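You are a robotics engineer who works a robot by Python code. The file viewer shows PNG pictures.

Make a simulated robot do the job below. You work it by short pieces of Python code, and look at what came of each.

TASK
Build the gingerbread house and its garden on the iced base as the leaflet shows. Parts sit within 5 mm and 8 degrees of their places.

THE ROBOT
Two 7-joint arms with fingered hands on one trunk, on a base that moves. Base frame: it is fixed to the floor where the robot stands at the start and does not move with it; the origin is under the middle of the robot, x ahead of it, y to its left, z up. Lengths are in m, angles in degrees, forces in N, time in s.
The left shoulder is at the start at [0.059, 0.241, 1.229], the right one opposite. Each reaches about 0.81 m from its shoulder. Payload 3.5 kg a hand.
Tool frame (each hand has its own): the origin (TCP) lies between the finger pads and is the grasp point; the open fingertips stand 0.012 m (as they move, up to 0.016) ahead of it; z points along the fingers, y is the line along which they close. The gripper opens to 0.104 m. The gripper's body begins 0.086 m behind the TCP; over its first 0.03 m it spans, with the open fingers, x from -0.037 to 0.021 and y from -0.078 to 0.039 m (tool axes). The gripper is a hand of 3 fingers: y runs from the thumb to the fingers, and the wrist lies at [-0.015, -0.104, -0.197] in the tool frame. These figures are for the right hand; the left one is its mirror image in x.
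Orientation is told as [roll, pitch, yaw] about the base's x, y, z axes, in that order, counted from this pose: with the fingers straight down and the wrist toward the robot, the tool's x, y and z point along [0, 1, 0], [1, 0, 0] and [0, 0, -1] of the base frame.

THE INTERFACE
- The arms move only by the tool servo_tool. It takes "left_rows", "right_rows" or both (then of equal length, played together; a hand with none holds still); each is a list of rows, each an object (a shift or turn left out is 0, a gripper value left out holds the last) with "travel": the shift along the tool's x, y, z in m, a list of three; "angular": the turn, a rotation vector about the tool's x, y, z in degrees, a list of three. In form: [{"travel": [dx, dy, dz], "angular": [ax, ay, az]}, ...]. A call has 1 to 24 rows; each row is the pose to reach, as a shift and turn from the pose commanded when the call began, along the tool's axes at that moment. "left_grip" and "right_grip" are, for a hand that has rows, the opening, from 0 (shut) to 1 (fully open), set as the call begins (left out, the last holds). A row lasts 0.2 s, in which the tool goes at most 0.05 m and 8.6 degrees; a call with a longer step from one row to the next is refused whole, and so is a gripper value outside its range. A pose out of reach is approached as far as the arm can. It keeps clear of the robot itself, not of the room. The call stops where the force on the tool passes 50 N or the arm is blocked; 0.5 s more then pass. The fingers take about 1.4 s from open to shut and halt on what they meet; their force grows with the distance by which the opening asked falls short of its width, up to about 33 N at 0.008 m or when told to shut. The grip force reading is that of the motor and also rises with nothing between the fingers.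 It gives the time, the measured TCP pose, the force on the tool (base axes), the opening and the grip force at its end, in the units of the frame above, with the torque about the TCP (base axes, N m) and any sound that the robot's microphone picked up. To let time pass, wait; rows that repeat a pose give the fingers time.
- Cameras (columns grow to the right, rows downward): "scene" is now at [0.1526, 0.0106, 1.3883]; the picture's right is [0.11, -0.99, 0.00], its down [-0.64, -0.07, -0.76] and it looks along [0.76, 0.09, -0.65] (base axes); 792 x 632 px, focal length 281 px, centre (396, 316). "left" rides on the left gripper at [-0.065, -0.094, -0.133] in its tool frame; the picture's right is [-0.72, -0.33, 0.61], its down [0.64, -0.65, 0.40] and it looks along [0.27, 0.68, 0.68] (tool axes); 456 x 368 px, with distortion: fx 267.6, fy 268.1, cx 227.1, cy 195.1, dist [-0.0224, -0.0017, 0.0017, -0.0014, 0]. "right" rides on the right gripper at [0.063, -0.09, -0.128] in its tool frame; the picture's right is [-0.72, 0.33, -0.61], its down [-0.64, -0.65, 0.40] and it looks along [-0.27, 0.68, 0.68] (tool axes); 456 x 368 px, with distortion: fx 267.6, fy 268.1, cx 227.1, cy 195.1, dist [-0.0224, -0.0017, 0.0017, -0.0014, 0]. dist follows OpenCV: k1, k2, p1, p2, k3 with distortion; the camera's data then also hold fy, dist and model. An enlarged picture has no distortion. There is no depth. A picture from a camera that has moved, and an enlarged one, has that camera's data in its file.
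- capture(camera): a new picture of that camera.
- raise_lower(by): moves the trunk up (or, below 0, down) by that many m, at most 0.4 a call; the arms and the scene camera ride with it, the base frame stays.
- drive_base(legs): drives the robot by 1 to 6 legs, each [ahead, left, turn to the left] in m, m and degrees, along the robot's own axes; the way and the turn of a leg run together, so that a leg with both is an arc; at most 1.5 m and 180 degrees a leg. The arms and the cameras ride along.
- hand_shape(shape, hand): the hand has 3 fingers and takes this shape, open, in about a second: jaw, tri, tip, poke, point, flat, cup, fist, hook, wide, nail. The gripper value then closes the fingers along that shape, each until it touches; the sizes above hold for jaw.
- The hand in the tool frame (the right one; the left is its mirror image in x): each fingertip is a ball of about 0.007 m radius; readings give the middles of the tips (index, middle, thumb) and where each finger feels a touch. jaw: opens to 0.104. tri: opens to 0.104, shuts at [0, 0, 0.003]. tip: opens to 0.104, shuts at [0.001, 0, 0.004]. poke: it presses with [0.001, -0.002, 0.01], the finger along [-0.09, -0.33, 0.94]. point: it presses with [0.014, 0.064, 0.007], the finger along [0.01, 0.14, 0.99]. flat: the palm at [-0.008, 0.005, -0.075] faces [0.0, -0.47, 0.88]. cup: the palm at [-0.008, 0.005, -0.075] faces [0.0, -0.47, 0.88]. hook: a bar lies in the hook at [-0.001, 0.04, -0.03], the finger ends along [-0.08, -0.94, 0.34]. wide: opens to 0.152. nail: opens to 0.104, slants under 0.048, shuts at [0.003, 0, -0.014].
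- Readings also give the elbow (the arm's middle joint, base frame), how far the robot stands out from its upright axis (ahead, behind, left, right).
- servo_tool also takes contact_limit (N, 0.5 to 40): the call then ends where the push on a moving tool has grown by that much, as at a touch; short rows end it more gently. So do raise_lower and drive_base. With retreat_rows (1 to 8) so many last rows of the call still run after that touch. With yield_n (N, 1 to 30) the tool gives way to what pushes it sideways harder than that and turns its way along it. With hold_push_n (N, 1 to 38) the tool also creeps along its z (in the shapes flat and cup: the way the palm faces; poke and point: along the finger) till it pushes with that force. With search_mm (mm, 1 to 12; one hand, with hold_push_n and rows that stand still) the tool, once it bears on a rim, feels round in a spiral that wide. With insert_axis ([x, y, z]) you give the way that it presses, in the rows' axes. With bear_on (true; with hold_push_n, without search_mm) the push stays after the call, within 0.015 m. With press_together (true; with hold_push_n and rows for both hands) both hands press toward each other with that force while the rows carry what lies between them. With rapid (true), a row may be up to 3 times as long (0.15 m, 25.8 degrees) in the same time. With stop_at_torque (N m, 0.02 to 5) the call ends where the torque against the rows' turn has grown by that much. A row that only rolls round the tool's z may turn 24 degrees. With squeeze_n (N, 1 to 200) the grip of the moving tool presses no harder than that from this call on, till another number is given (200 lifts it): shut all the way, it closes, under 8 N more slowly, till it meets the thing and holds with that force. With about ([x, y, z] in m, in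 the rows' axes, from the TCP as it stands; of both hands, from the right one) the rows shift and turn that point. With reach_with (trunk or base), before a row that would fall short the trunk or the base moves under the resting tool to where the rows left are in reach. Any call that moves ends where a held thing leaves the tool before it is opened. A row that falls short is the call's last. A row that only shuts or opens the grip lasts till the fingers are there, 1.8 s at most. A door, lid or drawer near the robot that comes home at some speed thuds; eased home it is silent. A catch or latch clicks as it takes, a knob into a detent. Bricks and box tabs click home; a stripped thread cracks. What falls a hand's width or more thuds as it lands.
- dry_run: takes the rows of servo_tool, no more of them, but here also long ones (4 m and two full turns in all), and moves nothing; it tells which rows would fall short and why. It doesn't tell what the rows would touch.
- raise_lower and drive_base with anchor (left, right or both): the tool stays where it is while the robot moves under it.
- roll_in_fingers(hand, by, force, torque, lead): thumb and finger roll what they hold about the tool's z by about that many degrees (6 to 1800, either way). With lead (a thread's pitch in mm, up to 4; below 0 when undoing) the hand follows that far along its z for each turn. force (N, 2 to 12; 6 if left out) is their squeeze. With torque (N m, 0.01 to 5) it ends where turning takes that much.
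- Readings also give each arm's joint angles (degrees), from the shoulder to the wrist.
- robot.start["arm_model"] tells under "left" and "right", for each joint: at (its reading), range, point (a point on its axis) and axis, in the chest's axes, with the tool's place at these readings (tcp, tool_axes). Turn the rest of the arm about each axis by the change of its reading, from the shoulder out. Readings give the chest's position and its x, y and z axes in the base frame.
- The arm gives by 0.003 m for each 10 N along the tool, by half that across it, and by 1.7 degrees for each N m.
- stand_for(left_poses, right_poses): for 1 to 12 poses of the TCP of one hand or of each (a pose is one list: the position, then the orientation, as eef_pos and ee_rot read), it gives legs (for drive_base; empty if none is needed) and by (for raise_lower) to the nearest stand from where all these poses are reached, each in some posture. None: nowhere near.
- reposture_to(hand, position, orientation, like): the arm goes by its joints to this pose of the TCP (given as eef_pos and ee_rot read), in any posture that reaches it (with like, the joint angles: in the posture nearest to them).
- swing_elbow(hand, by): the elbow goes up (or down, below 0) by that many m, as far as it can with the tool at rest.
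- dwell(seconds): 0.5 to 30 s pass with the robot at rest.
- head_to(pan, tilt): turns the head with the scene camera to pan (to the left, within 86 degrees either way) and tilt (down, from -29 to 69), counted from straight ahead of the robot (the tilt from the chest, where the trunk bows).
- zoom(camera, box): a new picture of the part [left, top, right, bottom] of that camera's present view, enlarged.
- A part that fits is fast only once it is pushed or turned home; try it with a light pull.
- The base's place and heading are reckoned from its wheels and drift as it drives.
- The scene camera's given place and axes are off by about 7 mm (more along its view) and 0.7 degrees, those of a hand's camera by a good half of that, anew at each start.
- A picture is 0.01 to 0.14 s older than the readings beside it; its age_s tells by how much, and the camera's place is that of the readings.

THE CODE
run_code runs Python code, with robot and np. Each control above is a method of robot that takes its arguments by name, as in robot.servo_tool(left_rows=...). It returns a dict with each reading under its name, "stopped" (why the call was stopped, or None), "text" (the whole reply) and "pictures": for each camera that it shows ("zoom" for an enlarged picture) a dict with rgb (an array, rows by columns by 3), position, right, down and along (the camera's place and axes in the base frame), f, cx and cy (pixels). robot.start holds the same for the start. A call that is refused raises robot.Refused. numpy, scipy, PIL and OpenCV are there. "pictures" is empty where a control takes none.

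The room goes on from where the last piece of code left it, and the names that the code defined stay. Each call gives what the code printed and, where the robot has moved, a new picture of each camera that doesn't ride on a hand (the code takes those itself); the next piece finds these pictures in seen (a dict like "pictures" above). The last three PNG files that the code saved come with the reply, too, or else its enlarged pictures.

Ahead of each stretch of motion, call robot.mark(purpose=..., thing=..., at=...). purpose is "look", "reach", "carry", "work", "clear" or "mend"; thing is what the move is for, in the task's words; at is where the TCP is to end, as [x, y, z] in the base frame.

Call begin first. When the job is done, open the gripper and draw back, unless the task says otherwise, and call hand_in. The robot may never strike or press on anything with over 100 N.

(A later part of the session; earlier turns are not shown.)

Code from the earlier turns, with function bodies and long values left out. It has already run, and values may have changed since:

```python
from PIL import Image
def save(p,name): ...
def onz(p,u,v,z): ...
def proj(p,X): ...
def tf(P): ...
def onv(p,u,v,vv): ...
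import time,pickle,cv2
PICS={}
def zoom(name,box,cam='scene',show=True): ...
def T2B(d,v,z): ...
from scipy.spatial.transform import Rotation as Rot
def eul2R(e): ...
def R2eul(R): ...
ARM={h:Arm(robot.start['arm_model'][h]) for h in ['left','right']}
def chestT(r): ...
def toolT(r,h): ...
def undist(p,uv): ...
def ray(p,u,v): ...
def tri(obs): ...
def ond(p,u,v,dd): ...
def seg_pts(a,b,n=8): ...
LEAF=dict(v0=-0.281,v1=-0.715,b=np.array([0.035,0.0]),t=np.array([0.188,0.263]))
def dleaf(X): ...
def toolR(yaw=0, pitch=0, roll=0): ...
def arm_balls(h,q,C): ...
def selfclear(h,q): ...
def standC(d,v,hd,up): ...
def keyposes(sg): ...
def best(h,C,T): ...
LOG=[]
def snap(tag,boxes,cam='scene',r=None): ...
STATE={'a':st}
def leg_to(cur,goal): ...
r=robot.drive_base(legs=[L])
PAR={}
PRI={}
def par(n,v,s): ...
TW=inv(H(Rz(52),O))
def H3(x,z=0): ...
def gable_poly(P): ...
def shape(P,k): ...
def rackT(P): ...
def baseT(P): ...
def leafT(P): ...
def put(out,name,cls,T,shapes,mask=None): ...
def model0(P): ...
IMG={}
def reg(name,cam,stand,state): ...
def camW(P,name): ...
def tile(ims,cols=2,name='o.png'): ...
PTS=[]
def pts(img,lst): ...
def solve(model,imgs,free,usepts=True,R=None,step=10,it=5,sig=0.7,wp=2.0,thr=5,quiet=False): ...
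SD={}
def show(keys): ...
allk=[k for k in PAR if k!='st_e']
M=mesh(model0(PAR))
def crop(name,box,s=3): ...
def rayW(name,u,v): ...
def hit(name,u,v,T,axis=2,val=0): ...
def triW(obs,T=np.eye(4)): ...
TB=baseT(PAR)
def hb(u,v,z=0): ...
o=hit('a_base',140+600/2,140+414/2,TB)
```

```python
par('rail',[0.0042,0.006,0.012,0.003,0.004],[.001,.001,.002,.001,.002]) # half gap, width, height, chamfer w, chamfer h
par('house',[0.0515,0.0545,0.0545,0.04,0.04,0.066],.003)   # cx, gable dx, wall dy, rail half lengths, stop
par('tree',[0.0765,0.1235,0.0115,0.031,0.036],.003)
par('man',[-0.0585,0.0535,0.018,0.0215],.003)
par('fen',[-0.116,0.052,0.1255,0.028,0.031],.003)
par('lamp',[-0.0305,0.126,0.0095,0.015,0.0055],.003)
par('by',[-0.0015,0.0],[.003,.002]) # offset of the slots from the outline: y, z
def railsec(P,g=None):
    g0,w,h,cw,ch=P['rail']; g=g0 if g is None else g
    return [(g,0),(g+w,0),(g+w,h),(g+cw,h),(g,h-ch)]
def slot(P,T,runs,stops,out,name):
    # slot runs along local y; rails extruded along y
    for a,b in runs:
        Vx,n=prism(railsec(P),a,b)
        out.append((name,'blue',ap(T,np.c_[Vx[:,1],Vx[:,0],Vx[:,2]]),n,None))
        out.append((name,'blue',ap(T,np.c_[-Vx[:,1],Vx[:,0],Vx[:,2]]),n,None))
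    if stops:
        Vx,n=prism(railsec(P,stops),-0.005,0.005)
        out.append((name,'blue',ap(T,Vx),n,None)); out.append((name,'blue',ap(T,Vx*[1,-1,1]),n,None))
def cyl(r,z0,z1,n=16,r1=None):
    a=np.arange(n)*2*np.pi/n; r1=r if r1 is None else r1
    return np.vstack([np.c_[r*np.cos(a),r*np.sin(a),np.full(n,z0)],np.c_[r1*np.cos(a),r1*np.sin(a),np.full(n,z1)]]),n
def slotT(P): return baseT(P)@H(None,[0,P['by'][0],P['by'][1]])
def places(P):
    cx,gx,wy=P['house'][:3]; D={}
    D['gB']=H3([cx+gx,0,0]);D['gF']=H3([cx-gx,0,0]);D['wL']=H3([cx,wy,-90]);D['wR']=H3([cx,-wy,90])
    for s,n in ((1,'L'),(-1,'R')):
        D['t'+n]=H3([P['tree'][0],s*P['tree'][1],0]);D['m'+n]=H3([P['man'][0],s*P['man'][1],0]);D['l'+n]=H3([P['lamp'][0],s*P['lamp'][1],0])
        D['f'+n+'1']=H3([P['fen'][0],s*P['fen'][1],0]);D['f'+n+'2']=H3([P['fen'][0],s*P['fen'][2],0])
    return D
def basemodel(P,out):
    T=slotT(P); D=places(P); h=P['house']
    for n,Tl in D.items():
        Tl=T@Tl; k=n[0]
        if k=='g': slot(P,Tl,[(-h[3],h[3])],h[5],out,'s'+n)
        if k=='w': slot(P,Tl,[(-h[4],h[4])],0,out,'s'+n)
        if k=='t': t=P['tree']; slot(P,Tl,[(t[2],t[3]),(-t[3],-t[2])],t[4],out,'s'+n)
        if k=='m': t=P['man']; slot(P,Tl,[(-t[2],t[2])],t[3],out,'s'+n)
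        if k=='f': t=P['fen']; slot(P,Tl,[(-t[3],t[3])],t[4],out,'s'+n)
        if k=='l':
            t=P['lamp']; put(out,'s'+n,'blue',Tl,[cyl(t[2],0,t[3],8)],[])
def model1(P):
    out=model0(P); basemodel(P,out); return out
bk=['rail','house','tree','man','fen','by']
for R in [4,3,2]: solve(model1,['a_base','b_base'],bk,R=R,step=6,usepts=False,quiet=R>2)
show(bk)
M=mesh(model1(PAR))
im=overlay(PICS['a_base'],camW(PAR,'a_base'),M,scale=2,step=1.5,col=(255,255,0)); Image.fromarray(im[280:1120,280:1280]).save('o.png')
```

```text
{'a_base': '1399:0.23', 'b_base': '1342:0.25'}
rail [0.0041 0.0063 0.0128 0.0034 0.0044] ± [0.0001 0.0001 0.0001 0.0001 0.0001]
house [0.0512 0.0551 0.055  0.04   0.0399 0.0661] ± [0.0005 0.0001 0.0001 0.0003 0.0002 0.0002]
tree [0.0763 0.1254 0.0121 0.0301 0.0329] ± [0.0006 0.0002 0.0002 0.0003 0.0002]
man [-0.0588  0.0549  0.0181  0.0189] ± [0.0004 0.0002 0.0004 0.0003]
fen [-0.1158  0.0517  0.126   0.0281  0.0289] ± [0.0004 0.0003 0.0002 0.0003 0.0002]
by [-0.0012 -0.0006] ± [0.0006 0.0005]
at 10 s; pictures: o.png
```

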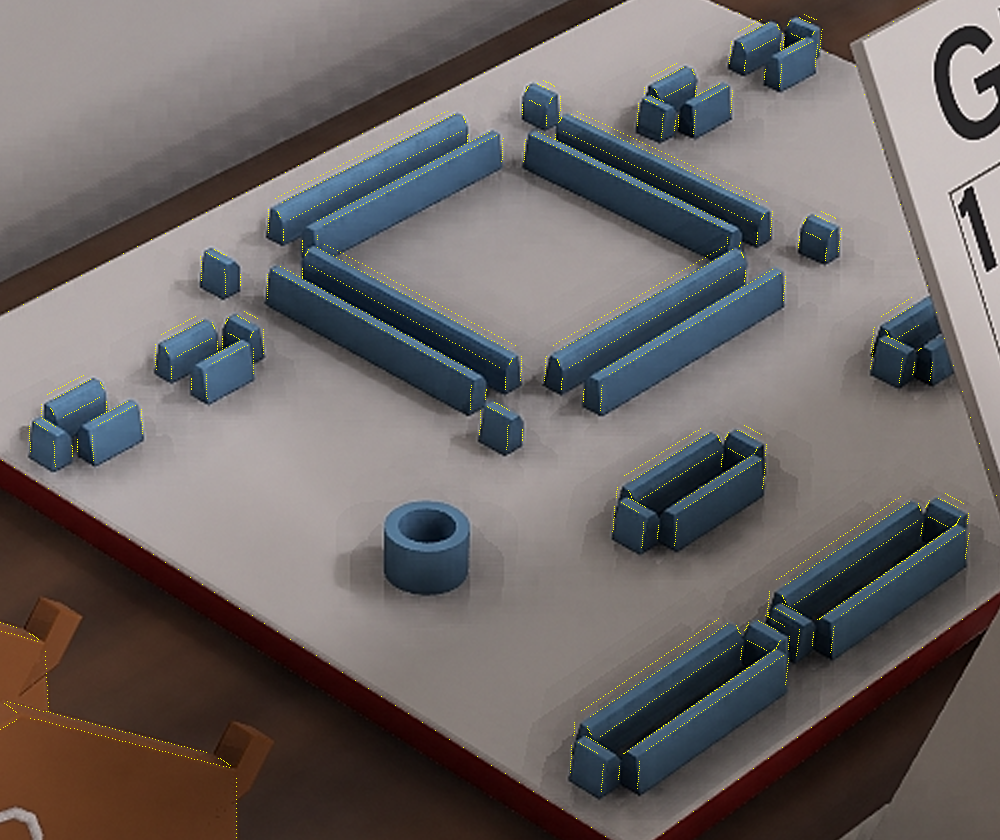

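```python
par('rail2',[0.0015],.001)
def railsec(P,g=None):
    g0,w,h,cw,ch=P['rail']; g=g0 if g is None else g
    return [(g,0),(g+w,0),(g+w-P['rail2'][0],h),(g+cw,h),(g,h-ch)]
PAR['rail'][3]=0.0025
bk=['rail','rail2','house','tree','man','fen','by']
for R in [3,2]: solve(model1,['a_base','b_base'],bk,R=R,step=6,usepts=False,quiet=True)
allk=[k for k in PAR if k not in('st_e','lamp')]
solve(model1,list(IMG),allk,R=2,it=3); show(bk+['cam_scene','cam_right','zt','rack','rackdim','base','basedim','leaf','leafdim','gab','th'])

from scipy.spatial.transform import Slerp
from scipy.interpolate import CubicSpline
CUR={'r':r,'stand':'e'}
def W2B(): return inv(H3(PAR['st_'+CUR['stand']])@TW)
def toolW(h='right',r=None): return inv(W2B())@toolT(CUR['r'] if r is None else r,h)
def chestW(): return inv(W2B())@chestT(CUR['r'])
def setleaf():
    T=leafT(PAR); d,z,w=PAR['leafdim'][:3]; LEAF.update(T=inv(T),v0=0,v1=-w,b=np.array([0,0.]),t=np.array([d,z]))
def dleaf(X):
    X=ap(LEAF['T'],np.atleast_2d(X)); dz=X[:,[0,2]]; b,t=LEAF['b'],LEAF['t']; e=t-b
    s=np.clip((dz-b)@e/(e@e),0,1); d2=np.linalg.norm(dz-b-s[:,None]*e,axis=1)
    dv=np.maximum(0,np.maximum(X[:,1]-LEAF['v0'],LEAF['v1']-X[:,1]))
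    return np.hypot(d2,dv)-0.004
setleaf()
def lerpT(A,B,t):
    return H(A[:3,:3]@Rot.from_rotvec(Rot.from_matrix(A[:3,:3].T@B[:3,:3]).as_rotvec()*t).as_matrix(),A[:3,3]*(1-t)+B[:3,3]*t)
def dense(Ts,blend=0.04):
    # polyline with rounded corners
    def dist(A,B): return max(np.linalg.norm(A[:3,3]-B[:3,3]),np.degrees(Rot.from_matrix(A[:3,:3].T@B[:3,:3]).magnitude())/8.6*0.05)
    bl=np.broadcast_to(blend,(max(len(Ts)-2,0),)); out=[Ts[0]]; cur=Ts[0]
    for i in range(1,len(Ts)):
        if i<len(Ts)-1:
            l0=np.linalg.norm(Ts[i][:3,3]-Ts[i-1][:3,3])+1e-9;l1=np.linalg.norm(Ts[i][:3,3]-Ts[i+1][:3,3])+1e-9
            A=lerpT(Ts[i],Ts[i-1],min(0.5 if i>1 else 1.0,bl[i-1]/l0));B=lerpT(Ts[i],Ts[i+1],min(0.5 if i<len(Ts)-2 else 1.0,bl[i-1]/l1))
            out+=[lerpT(cur,A,t) for t in np.linspace(0,1,30)[1:]]
            out+=[lerpT(lerpT(A,Ts[i],t),lerpT(Ts[i],B,t),t) for t in np.linspace(0,1,30)[1:]]; cur=B
        else: out+=[lerpT(cur,Ts[i],t) for t in np.linspace(0,1,30)[1:]]
    s=np.r_[0,np.cumsum([dist(a,b)+1e-9 for a,b in zip(out[:-1],out[1:])])]
    return out,s
def plan(way,h='right',vmax=0.04,v0=0.012,v1=0.008,blend=0.04,T0=None):
    T0=toolW(h) if T0 is None else T0
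    out,s=dense([T0]+list(way),blend); L=s[-1]; acc=0.011
    g=np.linspace(0,L,400); v=np.minimum(vmax,np.minimum(np.sqrt(v0*v0+2*acc*g),np.sqrt(v1*v1+2*acc*(L-g))))
    tt=np.r_[0,np.cumsum(np.diff(g)/(0.5*(v[1:]+v[:-1])))]; n=max(1,int(np.ceil(tt[-1]-1e-6)))
    ss=np.interp(np.arange(1,n+1)*tt[-1]/n,tt,g); res=[]
    for x in ss:
        i=min(np.searchsorted(s,x,side='right')-1,len(out)-2); res.append(lerpT(out[i],out[i+1],min(1,(x-s[i])/(s[i+1]-s[i]))))
    return res
def torows(Ts,T0):
    rows=[]
    for T in Ts:
        D=inv(T0)@T; rows.append(dict(travel=[float(x) for x in D[:3,3]],angular=[float(x) for x in np.degrees(Rot.from_matrix(D[:3,:3]).as_rotvec())]))
    return rows
def sim(Ts,h='right',q=None,verbose=True,C=None):
    C=chestW() if C is None else C; q=np.array(CUR['r'][h+'_joint angles']) if q is None else q; worst=[9,9,999]; oks=[]
    for T in Ts:
        q,ok=ARM[h].ik(inv(C)@T,q,marg=0.5); pts_,rr,P=arm_balls(h,q,C); cl=(dleaf(pts_)-rr).min(); mg=np.minimum(q-ARM[h].rng[:,0],ARM[h].rng[:,1]-q).min()
        worst=[min(worst[0],cl),min(worst[1],selfclear(h,q)),min(worst[2],mg)]; oks.append(ok)
    if verbose: print('sim rows',len(Ts),'ok',all(oks),'leaf %.3f self %.3f margin %.0f'%tuple(worst),'q',q.round(),'elbow',P[3].round(3))
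    return q
def dry(Ts,h='right'):
    if len(Ts)>24: Ts=Ts[::-2][::-1]
    t=robot.dry_run(**{h+'_rows':torows(Ts,toolW(h))})['text']; print('dry:',t.split('\n')[0][:400])
def status(h='right'):
    r=CUR['r']; T=toolW(h); q=np.array(r[h+'_joint angles']); pts_,rr,P=arm_balls(h,q,chestW()); Rw=inv(W2B())[:3,:3]
    print('t',r['t'],'stop:',r['stopped'],'| pos',T[:3,3].round(4),'eul',R2eul(T[:3,:3]).round(1),'F',(Rw@r[h+'_force']).round(1),'M',(Rw@r[h+'_ft_torque']).round(2),'w',r[h+'_width'],'gf',r[h+'_grasp_force'],'| q',q.round(),'elbow',P[3].round(3),'leaf %.3f'%(dleaf(pts_)-rr).min())
    known=('t:','left_','right_','trunk travel','robot x','stands out','chest','head pan')
    ex=[l for l in r['text'].split('\n') if not l.startswith(known) or (l.startswith(h) and 'touch' in l)]
    if ex: print('   ',' | '.join(ex))
def run(Ts,h='right',grip=None,quiet=False,**kw):
    T0=toolW(h)
    for i in range(0,len(Ts),24):
        a={h+'_rows':torows(Ts[i:i+24],T0)}
        if grip is not None and i==0: a[h+'_grip']=float(grip)
        r=robot.servo_tool(**a,**kw); CUR['r']=r; LOG.append({k:v for k,v in r.items() if k!='pictures'}); T0=Ts[min(i+23,len(Ts)-1)]
        if r['stopped']: break
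    if not quiet: status(h)
    return r
def mark(purpose,thing,T): robot.mark(purpose=purpose,thing=thing,at=[float(x) for x in (W2B()@T)[:3,3]])
def up(T,dz): return H(None,[0,0,dz])@T
def partT(n): return rackT(PAR)@H6(PAR['p_'+n])
Tg=rackT(PAR)@H(toolR(0),PAR['p_gF'][:3]+[0,0.002,0.108]); print(Tg[:3,3],R2eul(Tg[:3,:3]))
Ts=plan([up(Tg,0.09),up(Tg,0.055)]); sim(Ts); dry(Ts); status()
```

```text
{'a_base': '982:0.19', 'a_gable': '846:0.20', 'a_walls': '441:0.25', 'b_base': '911:0.20', 'b_gable': '806:0.23', 'b_walls': '412:0.21', 'd_leaf': '308:0.16', 'd_rack': '649:0.23', 'e_gable': '526:0.30', 'e_walls': '435:0.34', 'a_l1': '584:0.32', 'b_l1': '512:0.38', 'a_r1': '468:0.28', 'b_r1': '424:0.22', 'd_r1': '327:0.23', 'e_r1': '228:0.21'}
rail [0.004  0.0075 0.0125 0.0034 0.0045] ± [0.0001 0.0001 0.0001 0.0001 0.0001]
rail2 [0.0041] ± [0.0001]
house [0.051  0.055  0.055  0.0401 0.0402 0.066 ] ± [0.0005 0.0001 0.0001 0.0002 0.0002 0.0002]
tree [0.0761 0.1253 0.012  0.0301 0.0331] ± [0.0005 0.0002 0.0002 0.0002 0.0002]
man [-0.0591  0.0549  0.0181  0.019 ] ± [0.0004 0.0002 0.0003 0.0002]
fen [-0.1161  0.0517  0.126   0.0281  0.0289] ± [0.0003 0.0003 0.0003 0.0002 0.0002]
by [-0.0009  0.0001] ± [0.0006 0.0005]
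cam_scene [-0.0007  0.0076 -0.0131  0.2764  0.3059 -0.3133] ± [0.0009 0.0017 0.0018 0.0431 0.1159 0.1195]
cam_right [-0.0024 -0.0009 -0.009  -0.0254  0.3552 -0.1119] ± [0.0017 0.0012 0.0018 0.1099 0.0921 0.118 ]
zt [0.0088] ± [0.0024]
rack [ 0.1802 -0.1512 -0.8776] ± [0.0011 0.0016 0.1669]
rackdim [0.1777 0.095  0.0024] ± [0.0002 0.0001 0.0004]
base [ 0.3728 -0.4928 -0.9139] ± [0.0013 0.0021 0.1693]
basedim [0.14   0.17   0.0059] ± [0.0001 0.0001 0.0005]
leaf [ 0.0179 -0.2716 -0.9299] ± [0.001  0.0013 0.177 ]
leafdim [0.1532 0.2583 0.4196 0.192  0.003 ] ± [0.0004 0.0005 0.0015 0.01   0.001 ]
gab [0.0651 0.0752 0.0092 0.122 ] ± [0.0001 0.0002 0.0002 0.0003]
th [0.0069] ± [0.]
[ 0.2683 -0.1507  0.1192] [ 0.      0.     -0.8776]
sim rows 12 ok True leaf 0.009 self 0.123 margin 0 q [  43.   48.  -46.  108.   24. -108.   94.] elbow [ 0.199 -0.438  0.328]
dry: every row is in reach
t 9.8 stop: None | pos [ 0.0911 -0.0795  0.3559] eul [ 0.  0. 58.] F [-0.1 -0.2 -0.8] M [ 0.01 -0.    0.04] w 0.1036 gf 0.1 | q [  66.   35.  -42.  127.   49. -115.   59.] elbow [ 0.198 -0.339  0.381] leaf 0.059
at 10 s; pictures: scene
```

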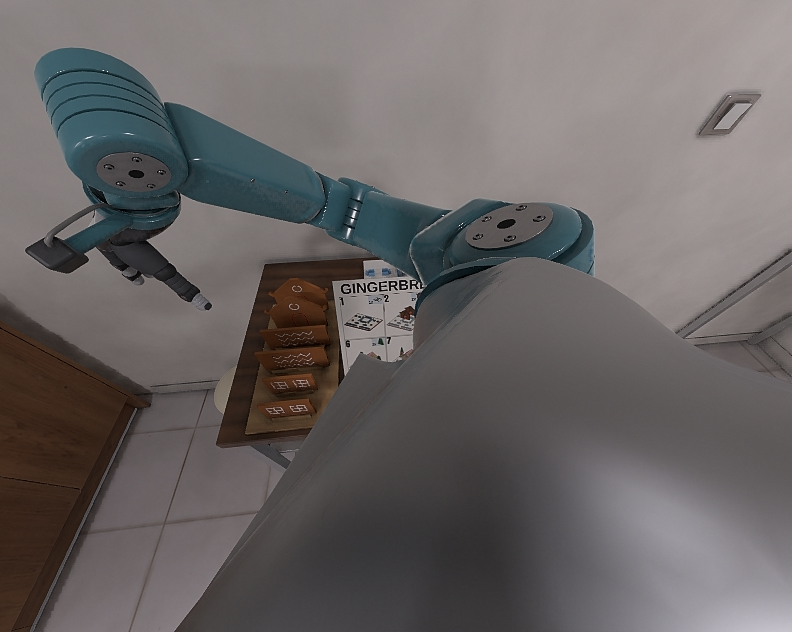

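```python
def postures(T,h='right',q=None,step=15):
    C=chestW(); q=np.array(CUR['r'][h+'_joint angles']) if q is None else q
    q,ok=ARM[h].ik(inv(C)@T,q,200)
    if not ok: print('no ik'); return []
    Q=ARM[h].selfmotion(inv(C)@T,q,step,30)
    for i,qq in enumerate(Q):
        pts_,rr,P=arm_balls(h,qq,C); print(i,qq.round(),'elbow',P[3].round(3),'leaf %.3f self %.3f'%((dleaf(pts_)-rr).min(),selfclear(h,qq)))
    return Q
Q=postures(up(Tg,0.055))
def placeT(n): return slotT(PAR)@places(PAR)[n]
Tp=placeT('gB')@H(toolR(0),[0,0.002,0.108])
for i in range(0,len(Q),2):
    print(i); q=sim(plan([Tg],T0=up(Tg,0.055)),q=Q[i]); q=sim(plan([up(Tg,0.09),up(Tp,0.1),Tp],T0=Tg),q=q)
```

```text
0 [ 111.   47. -137.  108.   58.  -75.  129.] elbow [ 0.227 -0.387  0.529] leaf 0.082 self 0.144
1 [ 104.   51. -127.  108.   55.  -81.  125.] elbow [ 0.234 -0.401  0.504] leaf 0.082 self 0.151
2 [  97.   54. -116.  108.   51.  -85.  122.] elbow [ 0.237 -0.412  0.48 ] leaf 0.082 self 0.155
3 [  89.   56. -105.  108.   48.  -89.  118.] elbow [ 0.237 -0.42   0.457] leaf 0.082 self 0.157
4 [ 80.  57. -95. 108.  44. -93. 115.] elbow [ 0.235 -0.427  0.435] leaf 0.080 self 0.158
5 [ 72.  57. -84. 108.  41. -96. 111.] elbow [ 0.232 -0.432  0.414] leaf 0.072 self 0.158
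6 [  63.   56.  -73.  108.   37. -100.  107.] elbow [ 0.227 -0.436  0.392] leaf 0.064 self 0.156
7 [  56.   54.  -63.  108.   33. -103.  103.] elbow [ 0.219 -0.439  0.369] leaf 0.055 self 0.153
8 [  48.   51.  -53.  108.   28. -106.   98.] elbow [ 0.209 -0.439  0.345] leaf 0.029 self 0.148
9 [  42.   47.  -43.  108.   22. -108.   92.] elbow [ 0.195 -0.438  0.321] leaf 0.001 self 0.140
10 [  36.   42.  -34.  108.   16. -110.   85.] elbow [ 0.178 -0.434  0.297] leaf -0.028 self 0.130
11 [  32.   37.  -26.  108.    8. -112.   78.] elbow [ 0.157 -0.426  0.273] leaf -0.046 self 0.117
12 [  29.   30.  -19.  108.    1. -112.   70.] elbow [ 0.134 -0.416  0.252] leaf -0.037 self 0.102
13 [  27.   24.  -13.  108.   -7. -112.   62.] elbow [ 0.108 -0.402  0.235] leaf -0.023 self 0.085
14 [  25.   17.   -6.  108.  -15. -110.   54.] elbow [ 0.08  -0.386  0.222] leaf -0.005 self 0.065
15 [  25.    9.   -0.  108.  -23. -108.   46.] elbow [ 0.051 -0.366  0.214] leaf 0.016 self 0.044
16 [  25.    1.    6.  108.  -31. -104.   38.] elbow [ 0.021 -0.344  0.211] leaf 0.034 self 0.022
17 [ 26.  -6.  12. 108. -38. -99.  31.] elbow [-0.009 -0.32   0.215] leaf 0.050 self -0.001
18 [ 29. -14.  19. 108. -44. -94.  24.] elbow [-0.036 -0.295  0.225] leaf 0.065 self -0.022
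19 [ 32. -21.  26. 108. -49. -88.  19.] elbow [-0.061 -0.27   0.242] leaf 0.078 self -0.037
0
sim rows 4 ok True leaf 0.051 self 0.139 margin 9 q [ 103.   44. -138.  103.   53.  -71.  134.] elbow [ 0.225 -0.367  0.499]
sim rows 17 ok True leaf 0.053 self 0.140 margin 0 q [ 142.  115. -145.   85.   43.  -53.   51.] elbow [ 0.144 -0.655  0.377]
2
sim rows 4 ok True leaf 0.052 self 0.150 margin 29 q [  90.   51. -118.  103.   47.  -80.  126.] elbow [ 0.233 -0.397  0.455]
sim rows 17 ok True leaf 0.060 self 0.151 margin 15 q [ 108.  103. -132.   85.   50.  -40.   68.] elbow [ 0.171 -0.649  0.449]
4
sim rows 4 ok True leaf 0.037 self 0.153 margin 23 q [ 75.  54. -97. 103.  40. -87. 118.] elbow [ 0.23  -0.418  0.413]
sim rows 17 ok True leaf 0.050 self 0.155 margin 20 q [  79.   99. -111.   85.   52.  -35.   75.] elbow [ 0.181 -0.638  0.474]
6
sim rows 4 ok True leaf 0.022 self 0.152 margin 17 q [ 59.  53. -76. 103.  32. -93. 110.] elbow [ 0.219 -0.433  0.371]
sim rows 17 ok True leaf 0.035 self 0.153 margin 14 q [ 53.  98. -90.  85.  52. -32.  80.] elbow [ 0.188 -0.629  0.489]
8
sim rows 4 ok True leaf 0.007 self 0.143 margin 11 q [ 44.  49. -56. 103.  23. -99. 100.] elbow [ 0.199 -0.442  0.327]
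sim rows 17 ok True leaf 0.014 self 0.145 margin 7 q [ 27.  99. -69.  85.  52. -28.  85.] elbow [ 0.194 -0.618  0.503]
10
sim rows 4 ok True leaf -0.045 self 0.127 margin 6 q [  32.   41.  -37.  103.   12. -102.   88.] elbow [ 0.166 -0.442  0.281]
sim rows 17 ok True leaf -0.041 self 0.128 margin 2 q [-29.  58.  36.  85.  39. -59.  43.] elbow [ 0.132 -0.646  0.343]
12
sim rows 4 ok True leaf -0.036 self 0.099 margin 5 q [  24.   29.  -21.  103.   -2. -104.   73.] elbow [ 0.12  -0.43   0.239]
sim rows 17 ok True leaf -0.044 self 0.100 margin 0 q [-22.  53.  38.  85.  35. -63.  37.] elbow [ 0.125 -0.633  0.317]
14
sim rows 4 ok True leaf -0.004 self 0.062 margin 7 q [  20.   16.   -7.  103.  -16. -101.   58.] elbow [ 0.064 -0.403  0.209]
sim rows 17 ok True leaf -0.042 self 0.063 margin 0 q [  2.  35.  51.  85.  16. -75.  11.] elbow [ 0.108 -0.545  0.244]
16
sim rows 4 ok True leaf 0.022 self 0.020 margin 13 q [ 20.   1.   6. 103. -30. -95.  43.] elbow [ 0.005 -0.363  0.2  ]
sim rows 17 ok True leaf -0.048 self 0.020 margin 5 q [ 13.  29.  58.  85.   7. -77.  -1.] elbow [ 0.109 -0.496  0.232]
18
sim rows 4 ok True leaf 0.047 self -0.024 margin 9 q [ 24. -14.  20. 103. -42. -85.  30.] elbow [-0.049 -0.314  0.213]
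sim rows 17 ok True leaf -0.048 self -0.023 margin 9 q [ 25.  23.  67.  85.  -4. -78. -14.] elbow [ 0.116 -0.44   0.235]
at 10 s; pictures: none, as the robot has not moved
```

```python
def jpath(q1,h='right',n=12):
    q0=np.array(CUR['r'][h+'_joint angles']);C=chestW()
    for t in np.linspace(0,1,n):
        q=q0+(q1-q0)*t; pts_,rr,P=arm_balls(h,q,C); print((C@ARM[h].fk(q)[0])[:3,3].round(3),'%.3f'%(dleaf(pts_)-rr).min(),end='; ')
    print()
def repost(T,like,h='right'):
    TB_=W2B()@T
    r=robot.reposture_to(hand=h,position=[float(x) for x in TB_[:3,3]],orientation=[float(x) for x in R2eul(TB_[:3,:3])],like=[float(x) for x in like])
    CUR['r']=r; LOG.append({k:v for k,v in r.items() if k!='pictures'}); status(h); return r
T1=up(Tg,0.085)
q1,ok=ARM['right'].ik(inv(chestW())@T1,Q[3]); print(q1,ok); jpath(q1,n=7)
mark('reach','gable wall',Tg)
r=repost(T1,q1)
NS=[0]
def look(tag,boxes=(),cam='right',full=True):
    names=[]
    if full:
        PICS[tag]=robot.capture(camera=cam)['pictures'][cam]; reg(tag,cam,CUR['stand'],tag); names.append(tag)
    for i,b in enumerate(boxes):
        n=f'{tag}_{i}'; zoom(n,b,cam,show=False); reg(n,cam,CUR['stand'],tag); names.append(n)
    STATE[tag]={k:v for k,v in CUR['r'].items() if k!='pictures'}
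    return names
ns=look('f',[[0,150,270,368]])
M=mesh(model1(PAR)); tile([overlay(PICS[n],camW(PAR,n),M,step=3) for n in ns])
```

```text
[  91.9136   57.0107 -103.8111  110.2493   50.6494  -92.3728  116.2716] True
[ 0.091 -0.079  0.356] 0.059; [ 0.104 -0.074  0.333] 0.079; [ 0.124 -0.075  0.307] 0.098; [ 0.152 -0.082  0.28 ] 0.115; [ 0.187 -0.097  0.253] 0.127; [ 0.227 -0.119  0.228] 0.120; [ 0.268 -0.151  0.204] 0.098; 
t 12.0 stop: None | pos [ 0.2687 -0.1515  0.2041] eul [ 0.   0.  -0.7] F [-0.4 -0.  -0.2] M [-0.01 -0.01 -0.03] w 0.1036 gf 0.0 | q [ 88.  58. -98. 110.  49. -94. 114.] elbow [ 0.238 -0.429  0.457] leaf 0.097
at 12 s; pictures: scene, o.png
```

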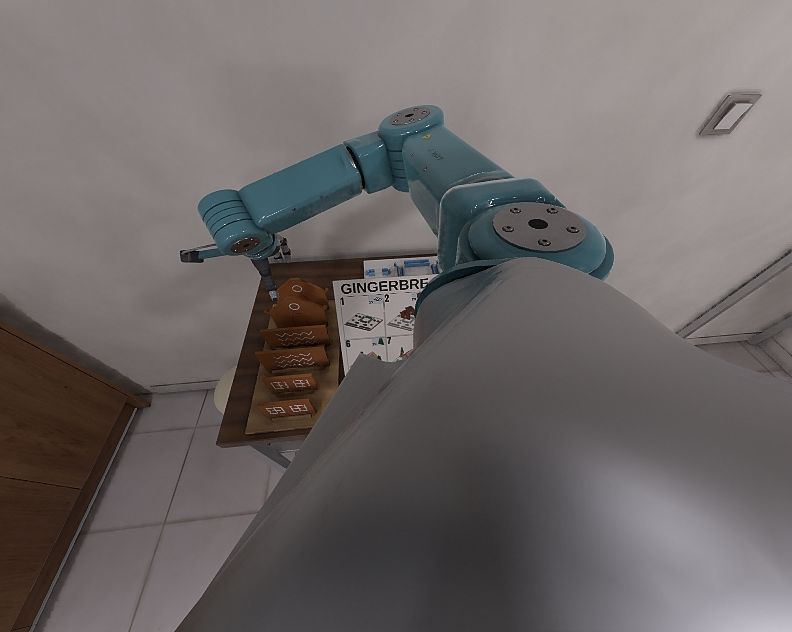

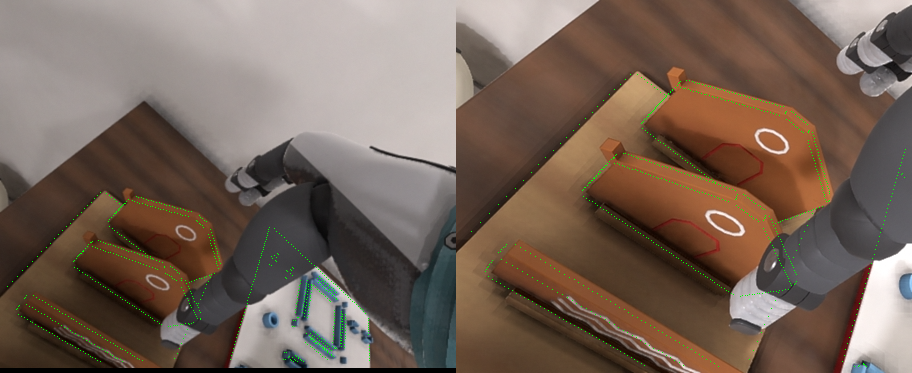

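```python
ns+=look('f',[[0,150,270,368],[220,220,400,368]],full=False)[1:]
ns+=look('fs',[[340,240,472,345],[190,220,322,325]],cam='scene',full=False)
def setmask(name,polys,ref):
    p=PICS[name];m=np.zeros(p['rgb'].shape[:2],np.uint8)
    for poly in polys:
        xy=undist(ref,np.array(poly,float)); X=np.c_[xy,np.ones(len(xy))]; uv=project(p,np.eye(4),X); cv2.fillPoly(m,[np.round(uv).astype(np.int32)],1)
    p['mask']=m>0
OPEN=[[(218,178),(250,152),(298,124),(380,140),(470,155),(470,380),(385,372),(362,325),(328,268),(268,300),(225,335),(190,347),(165,355),(153,325),(185,285),(228,250),(245,212),(228,200)]]
for n in IMG:
    if IMG[n]['cam']=='right': setmask(n,OPEN,PICS['f'])
allk=[k for k in PAR if k not in('st_e','lamp')]
geo=['zt','rack','base','leaf','cam_right','cam_scene','st_a','st_d']+[k for k in PAR if k.startswith('j_')]
solve(model1,list(IMG),geo,R=5,it=3,quiet=True); solve(model1,list(IMG),geo,R=3,it=3,quiet=True); solve(model1,list(IMG),allk,R=2,it=3)
show(['cam_scene','cam_right','zt','rack','rackdim','base','basedim','by','p_gF','j_f_right','j_fs_scene','j_e_scene'])
def drawtips(im,name,s=1,h='right'):
    stt=STATE[IMG[name]['state']]; T=H3(PAR['st_'+IMG[name]['stand']])@TW@toolT(stt,h); Tc=camW(PAR,name); p=PICS[name]
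    for c in stt[h+'_fingertips']:
        X=ap(T,c); d=X-Tc[:3,3]; d/=np.linalg.norm(d); a=np.cross(d,[0,0,1]);a/=np.linalg.norm(a);b=np.cross(d,a); t=np.linspace(0,6.28,50)[:,None]
        for u,v in project(p,Tc,X+0.007*(a*np.cos(t)+b*np.sin(t)))*s:
            if 0<=u<im.shape[1]-1 and 0<=v<im.shape[0]-1: im[int(v),int(u)]=(255,0,0)
    return im
for n in ['a_hr0','a_hr1']: reg(n,'right','a','a')
ims=[drawtips(PICS[n]['rgb'].copy(),n) for n in ['a_hr0','a_hr1']]
for n in ['a_hr0','a_hr1']: del IMG[n]
M=mesh(model1(PAR))
tile(ims+[overlay(PICS[n],camW(PAR,n),M,step=3) for n in ['f_0','f_1']])
tile([drawtips(overlay(PICS['fs_1'],camW(PAR,'fs_1'),M,step=3),'fs_1')],1,'o2.png')
```

```text
{'a_base': '990:0.19', 'a_gable': '851:0.20', 'a_walls': '441:0.24', 'b_base': '917:0.20', 'b_gable': '813:0.24', 'b_walls': '411:0.21', 'd_leaf': '309:0.17', 'd_rack': '650:0.23', 'e_gable': '525:0.30', 'e_walls': '437:0.34', 'a_l1': '589:0.30', 'b_l1': '516:0.38', 'a_r1': '459:0.27', 'b_r1': '417:0.25', 'd_r1': '305:0.20', 'e_r1': '212:0.20', 'f': '209:0.42', 'f_0': '193:0.35', 'f_1': '270:0.31', 'fs_0': '365:0.28', 'fs_1': '146:0.32'}
cam_scene [-0.      0.0071 -0.0145  0.2807  0.4866 -0.1189] ± [0.0008 0.0016 0.0017 0.0388 0.0825 0.0854]
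cam_right [-0.0018  0.0003 -0.0108 -0.1393  0.5479 -0.0004] ± [0.0015 0.001  0.0017 0.0807 0.0646 0.0872]
zt [0.01] ± [0.0023]
rack [ 0.1806 -0.1541 -1.1642] ± [0.0008 0.0009 0.113 ]
rackdim [0.1777 0.095  0.0024] ± [0.0002 0.0001 0.0004]
base [ 0.3714 -0.4967 -1.199 ] ± [0.001  0.0011 0.1148]
basedim [0.14  0.17  0.006] ± [0.0001 0.0001 0.0005]
by [-0.0003  0.0005] ± [0.0003 0.0003]
p_gF [ 0.0881 -0.0002  0.      0.002  -0.1838  0.0121] ± [0.0002 0.0001 0.     0.0462 0.1227 0.0881]
j_f_right [-0.0002 -0.     -0.0006  0.0522  0.0007 -0.0379] ± [0.0005 0.0005 0.0005 0.0502 0.0486 0.0496]
j_fs_scene [-0.     -0.0004  0.0003  0.0177  0.0141  0.0591] ± [0.0005 0.0004 0.0005 0.0342 0.0425 0.0392]
j_e_scene [ 0.0004 -0.0003  0.0003  0.0304 -0.0023  0.0574] ± [0.0005 0.0004 0.0004 0.0378 0.041  0.0407]
at 12 s; pictures: o.png, o2.png
```

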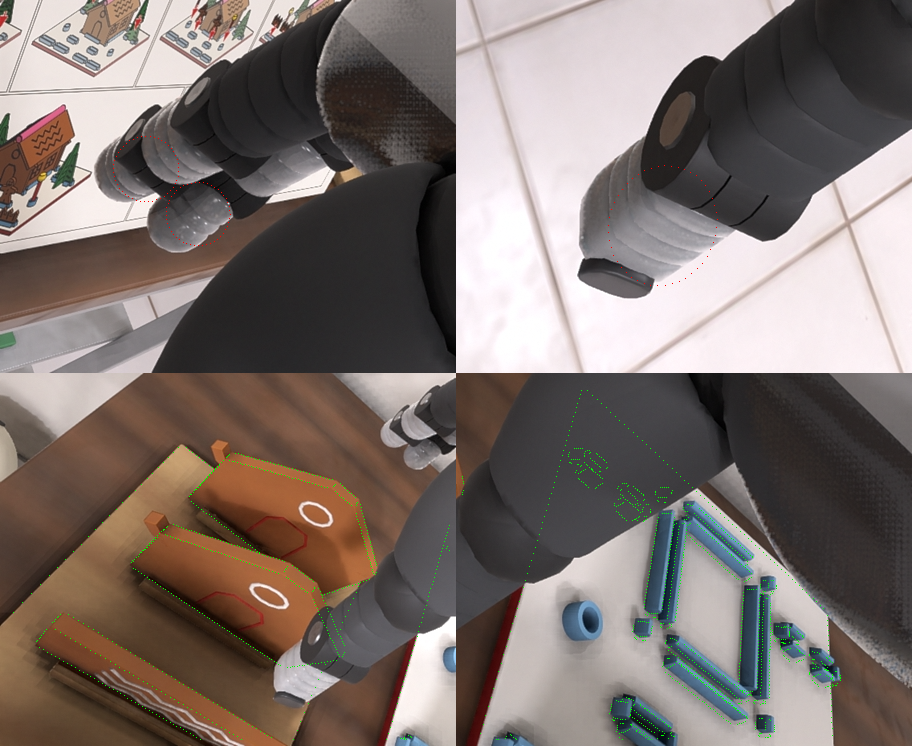

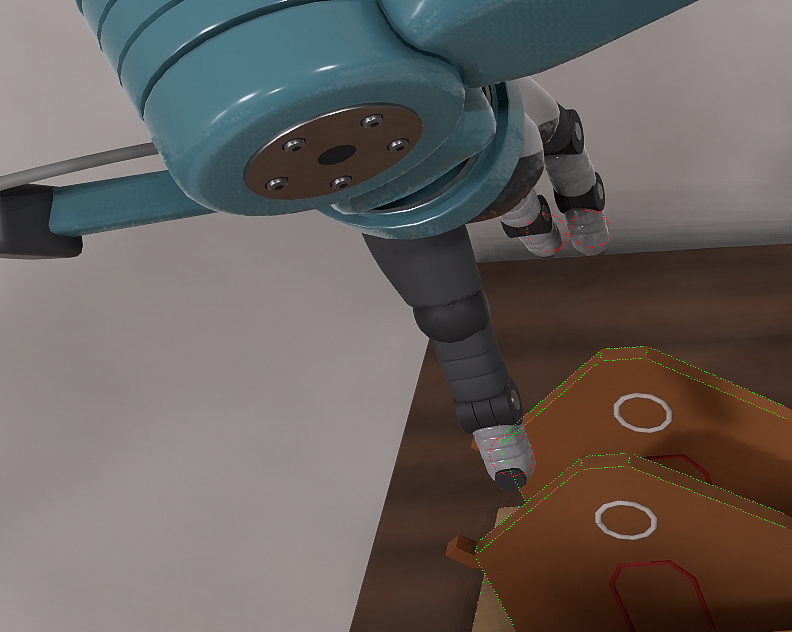

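```python
TIPS=[]
for n,s_ in [('a_hr0','a'),('a_hr1','a')]: reg(n,'right','a','a'); PICS[n]['noedge']=True
TIPS+=[('a_hr0','right',0,(129,168),3),('a_hr0','right',1,(184,217),3),('a_hr1','right',2,(176,234),10),('fs_1','right',0,(541,236),2),('fs_1','right',1,(588,235),2),('fs_1','right',2,(508,462),4)]
def solve(model,imgs,free,usepts=True,R=None,step=10,it=5,sig=0.7,wp=2.0,thr=5,quiet=False):
    parts=model(PAR); offs={};o=0
    for it_ in parts: offs.setdefault(it_[0],o); o+=len(it_[2])
    M=mesh(parts); E=M[1]; obs={}
    for n in imgs:
        d={}
        if R is not None and not PICS[n].get('noedge'): d['e']=search(PICS[n],camW(PAR,n),M,R=R,step=step,thr=thr)
        pp=[q for q in PTS if q[0]==n and q[1] in offs] if usepts else []
        if pp: d['p']=(np.array([offs[q[1]]+q[2] for q in pp]),np.array([q[3] for q in pp]))
        tp=[q for q in TIPS if q[0]==n]
        if tp:
            stt=STATE[IMG[n]['state']]; d['t']=(np.array([ap(TW@toolT(stt,q[1]),stt[q[1]+'_fingertips'][q[2]]) for q in tp]),np.array([q[3] for q in tp]),np.array([q[4] for q in tp]))
        obs[n]=d
    x0=np.concatenate([PAR[k] for k in free]); mu=np.concatenate([PRI[k][0] for k in free]); sg=np.concatenate([PRI[k][1] for k in free])
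    def unpack(x):
        P=dict(PAR);o=0
        for k in free: P[k]=x[o:o+len(PAR[k])];o+=len(PAR[k])
        return P
    cache={};cc={}
    geo=[k for k in free if not k.startswith(('cam_','st_','j_'))]
    def fun(x,detail=False):
        P=unpack(x); key=tuple(np.concatenate([P[k] for k in geo])) if geo else 0
        if key not in cache:
            if len(cache)>300: cache.clear();cc.clear()
            cache[key]=np.vstack([q[2] for q in model(P)])
        Vx=cache[key]; a=[];b=[];det={}; hk=hash(key)
        for n,d in obs.items():
            i=IMG[n]; k2=(n,hk,P['st_'+i['stand']].tobytes(),P['cam_'+i['cam']].tobytes(),P['j_'+i['state']+'_'+i['cam']].tobytes())
            if k2 not in cc or detail:
                Tc=camW(P,n); p=PICS[n]; aa=[];bb=[]
                if 'e' in d and len(d['e'][0]):
                    ei,tt,y,nr=d['e']; X=Vx[E[ei,0]]*(1-tt[:,None])+Vx[E[ei,1]]*tt[:,None]
                    e=((project(p,Tc,X)-y)*nr).sum(1); aa.append(e/sig)
                    if detail: det[n]='%d:%.2f'%(len(e),np.median(abs(e)))
                if 'p' in d:
                    e=(project(p,Tc,Vx[d['p'][0]])-d['p'][1])
                    if R is None: bb.append(e.ravel()/wp); det[n]=np.round(np.linalg.norm(e,axis=1),1).tolist()
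                    else: aa.append(e.ravel()/wp)
                if 't' in d:
                    e=project(p,Tc,ap(H3(P['st_'+i['stand']]),d['t'][0]))-d['t'][1]; bb.append((e/d['t'][2][:,None]).ravel()); det[n+'tips']=e.round(1).tolist()
                cc[k2]=(aa,bb)
            a+=cc[k2][0];b+=cc[k2][1]
        if detail: return det
        return (np.concatenate(a) if a else np.zeros(0)),np.concatenate(b+[(x-mu)/sg])
    x,sd=lm(fun,x0,sg,it)
    P=unpack(x);o=0
    for k in free: PAR[k]=P[k].copy(); SD[k]=sd[o:o+len(PAR[k])]; o+=len(PAR[k])
    if not quiet: print(fun(x,True))
for k in PRI:
    if k.startswith('j_'): PRI[k][1][3:]=0.1
solve(model1,list(IMG),geo,R=3,it=3,quiet=True); solve(model1,list(IMG),allk,R=2,it=3)
show(['cam_scene','cam_right','zt','rack','rackdim','base','basedim','by','p_gF']); print({k:PAR[k].round(4).tolist() for k in allk if k.startswith('j_')})
Image.new('RGB',(8,8)).save('n.png')
```

```text
{'a_base': '990:0.19', 'a_gable': '852:0.20', 'a_walls': '441:0.23', 'b_base': '916:0.20', 'b_gable': '811:0.24', 'b_walls': '411:0.21', 'd_leaf': '309:0.16', 'd_rack': '651:0.24', 'e_gable': '527:0.30', 'e_walls': '435:0.33', 'a_l1': '583:0.30', 'b_l1': '515:0.39', 'a_r1': '460:0.26', 'b_r1': '416:0.23', 'd_r1': '306:0.23', 'e_r1': '212:0.21', 'f': '211:0.40', 'f_0': '193:0.35', 'f_1': '271:0.30', 'fs_0': '367:0.27', 'fs_1': '147:0.31', 'fs_1tips': [[1.7, 2.5], [-1.4, -0.6], [0.6, -0.5]], 'a_hr0tips': [[3.1, 2.0], [0.4, -2.2]], 'a_hr1tips': [[9.2, -8.6]]}
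cam_scene [ 0.0011  0.005  -0.0151  0.2665  0.5367 -0.0743] ± [0.0007 0.0005 0.0009 0.0531 0.0739 0.0748]
cam_right [ 0.001  -0.0001 -0.0111 -0.2377  0.5255  0.0343] ± [0.0005 0.0005 0.0009 0.074  0.072  0.0774]
zt [0.0118] ± [0.0009]
rack [ 0.1816 -0.1556 -1.2426] ± [0.0007 0.0005 0.0882]
rackdim [0.1777 0.095  0.0023] ± [0.0002 0.0001 0.0004]
base [ 0.372  -0.4986 -1.2737] ± [0.0009 0.0005 0.0901]
basedim [0.14   0.17   0.0059] ± [0.0001 0.0001 0.0005]
by [-0.0002  0.0007] ± [0.0003 0.0003]
p_gF [ 0.0881 -0.0002  0.      0.0053 -0.135   0.0128] ± [0.0002 0.0001 0.     0.0463 0.1244 0.0876]
{'j_a_scene': [0.0001, 0.0002, -0.0002, -0.0136, 0.05, -0.0572], 'j_b_scene': [0.0001, -0.0001, -0.0002, -0.0262, 0.0429, -0.0516], 'j_d_scene': [-0.0005, 0.0005, -0.0, 0.0134, -0.0689, -0.0557], 'j_e_scene': [0.0004, -0.0002, 0.0001, 0.024, -0.0124, 0.0791], 'j_a_left': [0.0001, 0.0003, -0.0005, 0.0032, 0.0211, -0.0241], 'j_b_left': [-0.0001, -0.0004, 0.0005, 0.0192, 0.0097, 0.0143], 'j_a_right': [0.0007, -0.0006, 0.0004, 0.0205, 0.081, 0.0374], 'j_b_right': [-0.0001, -0.0, -0.0001, 0.0098, -0.0211, 0.0083], 'j_d_right': [0.0, 0.0007, 0.0003, -0.0822, 0.0266, -0.0812], 'j_e_right': [-0.0003, 0.0, -0.0004, -0.0669, -0.0545, 0.0574], 'j_f_right': [-0.0003, -0.0002, -0.0004, 0.0924, 0.0264, -0.0181], 'j_fs_scene': [-0.0001, -0.0003, 0.0002, 0.0131, 0.0099, 0.0824]}
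at 12 s; pictures: n.png
```

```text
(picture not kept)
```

```python
setleaf()
Tg=rackT(PAR)@H(toolR(0),PAR['p_gF'][:3]+[0,0.002,0.108])
Ts=plan([Tg],vmax=0.014,v0=0.008,v1=0.007); sim(Ts)
mark('reach','gable wall',Tg)
r=run(Ts,grip=0.3)
print(r['right_fingertips'])
ns=look('g',[[60,150,300,343],[110,200,230,297]])
M=mesh(model1(PAR)); tile([drawtips(overlay(PICS[n],camW(PAR,n),M,step=3),n) for n in ns[1:]])
```

```text
sim rows 7 ok True leaf 0.041 self 0.155 margin 22 q [  79.   55. -103.  104.   42.  -86.  120.] elbow [ 0.233 -0.419  0.425]
t 13.8 stop: None | pos [ 0.2692 -0.1552  0.121 ] eul [ 0.  -0.1 -1.1] F [-0.2  0.6  0.2] M [0.   0.03 0.  ] w 0.0324 gf 0.0 | q [  78.   54. -102.  104.   42.  -86.  120.] elbow [ 0.232 -0.416  0.425] leaf 0.041
    right joints allow a turn about the tool's z of: [90.0, -80.0]
[[0.0064, 0.0199, 0.0029], [-0.0113, 0.0215, 0.003], [0.0, -0.0217, 0.0016]]
at 14 s; pictures: scene, o.png
```

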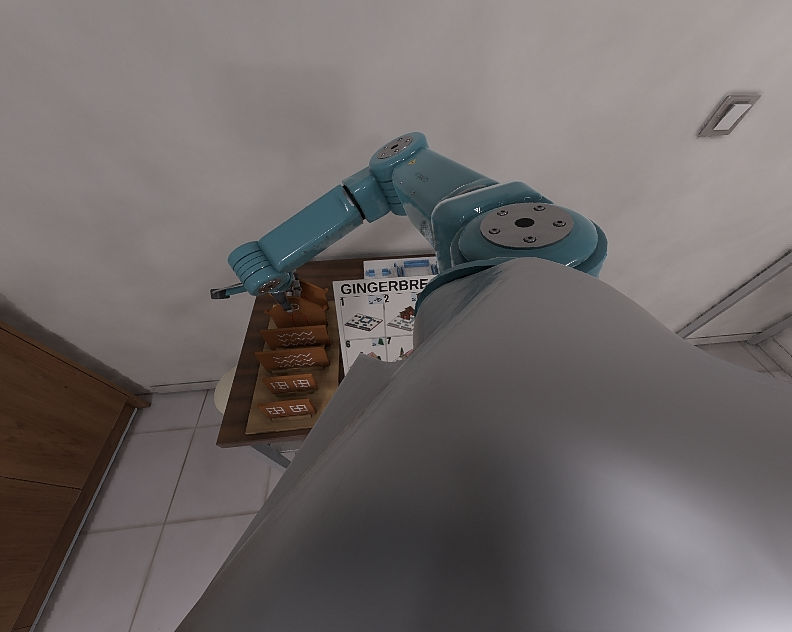

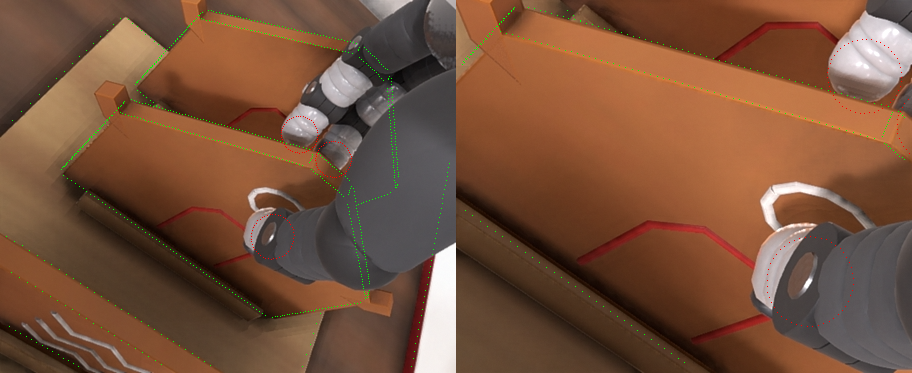

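```python
def hold(h='right',grip=None,n=1,**kw):
    a={h+'_rows':[dict(travel=[0,0,0]) for _ in range(n)]}
    if grip is not None: a[h+'_grip']=grip
    r=robot.servo_tool(**a,**kw); CUR['r']=r; LOG.append({k:v for k,v in r.items() if k!='pictures'}); status(h); print(r[h+'_fingertips']); return r
r=hold(grip=0.0,squeeze_n=15)
print(r['text'])
ns=look('h',[[60,150,300,343],[130,200,250,297]])
tile([drawtips(overlay(PICS[n],camW(PAR,n),M,step=3),n) for n in ns[1:]])
```

```text
t 15.6 stop: None | pos [ 0.2697 -0.1553  0.1211] eul [ 0.  -0.1 -1.1] F [-0.8 -0.3  0.8] M [-0.02 -0.   -0.06] w 0.0026 gf 14.8 | q [  78.   54. -102.  104.   42.  -86.  120.] elbow [ 0.232 -0.416  0.425] leaf 0.041
    right_touch: [[0.0061, 0.0005, 0.0043], [-0.0104, 0.0021, 0.0048], [-0.0004, -0.0061, 0.0028]] | right joints allow a turn about the tool's z of: [90.0, -80.0]
[[0.0064, 0.0061, 0.004], [-0.0106, 0.0068, 0.0031], [-0.0001, -0.0111, 0.0029]]
t: 15.6
left_eef_pos: [0.0957, -0.0864, 1.1861]
left_ee_rot: [0.0, -0.1, 110.1]
left_force: [-0.2, 0.0, 0.4]
left_mean force: [-0.15, -0.01, 0.06]
left_ft_torque: [0.02, -0.02, -0.02]
left_width: 0.1036
left_grasp_force: 0.0
left_shape: jaw
left_fingertips: [[-0.0058, 0.0585, 0.0035], [0.0108, 0.0588, 0.0044], [0.0002, -0.059, 0.0016]]
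left_joint angles: [54.6, 35.1, -30.6, 126.5, 42.1, -114.8, 48.2]
left_elbow: [-0.0219, -0.3405, 1.1941]
right_eef_pos: [0.6216, 0.1274, 0.9711]
right_ee_rot: [0.0, -0.1, 50.9]
right_force: [-0.2, -0.8, 0.8]
right_mean force: [-0.06, -0.06, -0.21]
right_ft_torque: [-0.01, -0.02, -0.06]
right_width: 0.0026
right_grasp_force: 14.8
right_shape: jaw
right_fingertips: [[0.0064, 0.0061, 0.004], [-0.0106, 0.0068, 0.0031], [-0.0001, -0.0111, 0.0029]]
right_touch: [[0.0061, 0.0005, 0.0043], [-0.0104, 0.0021, 0.0048], [-0.0004, -0.0061, 0.0028]]
right_joint angles: [78.5, 54.3, -102.4, 103.9, 41.5, -86.0, 120.2]
right_elbow: [0.8041, -0.0624, 1.2756]
right joints allow a turn about the tool's z of: [90.0, -80.0]
trunk travel left (down, up): [-0.425, 0.329]
robot x, y, heading: [0.4446, -0.4408, 110.1]
stands out: [0.526, 0.24, 0.476, 0.539]
chest position: [0.4359, -0.4219, 1.3313]
chest axes: [[-0.3425, 0.9382, -0.0493], [-0.9394, -0.3429, 0.0], [-0.0169, 0.0463, 0.9988]]
head pan, tilt: [-64.9, 52.1]
at 16 s; pictures: scene, o.png
```

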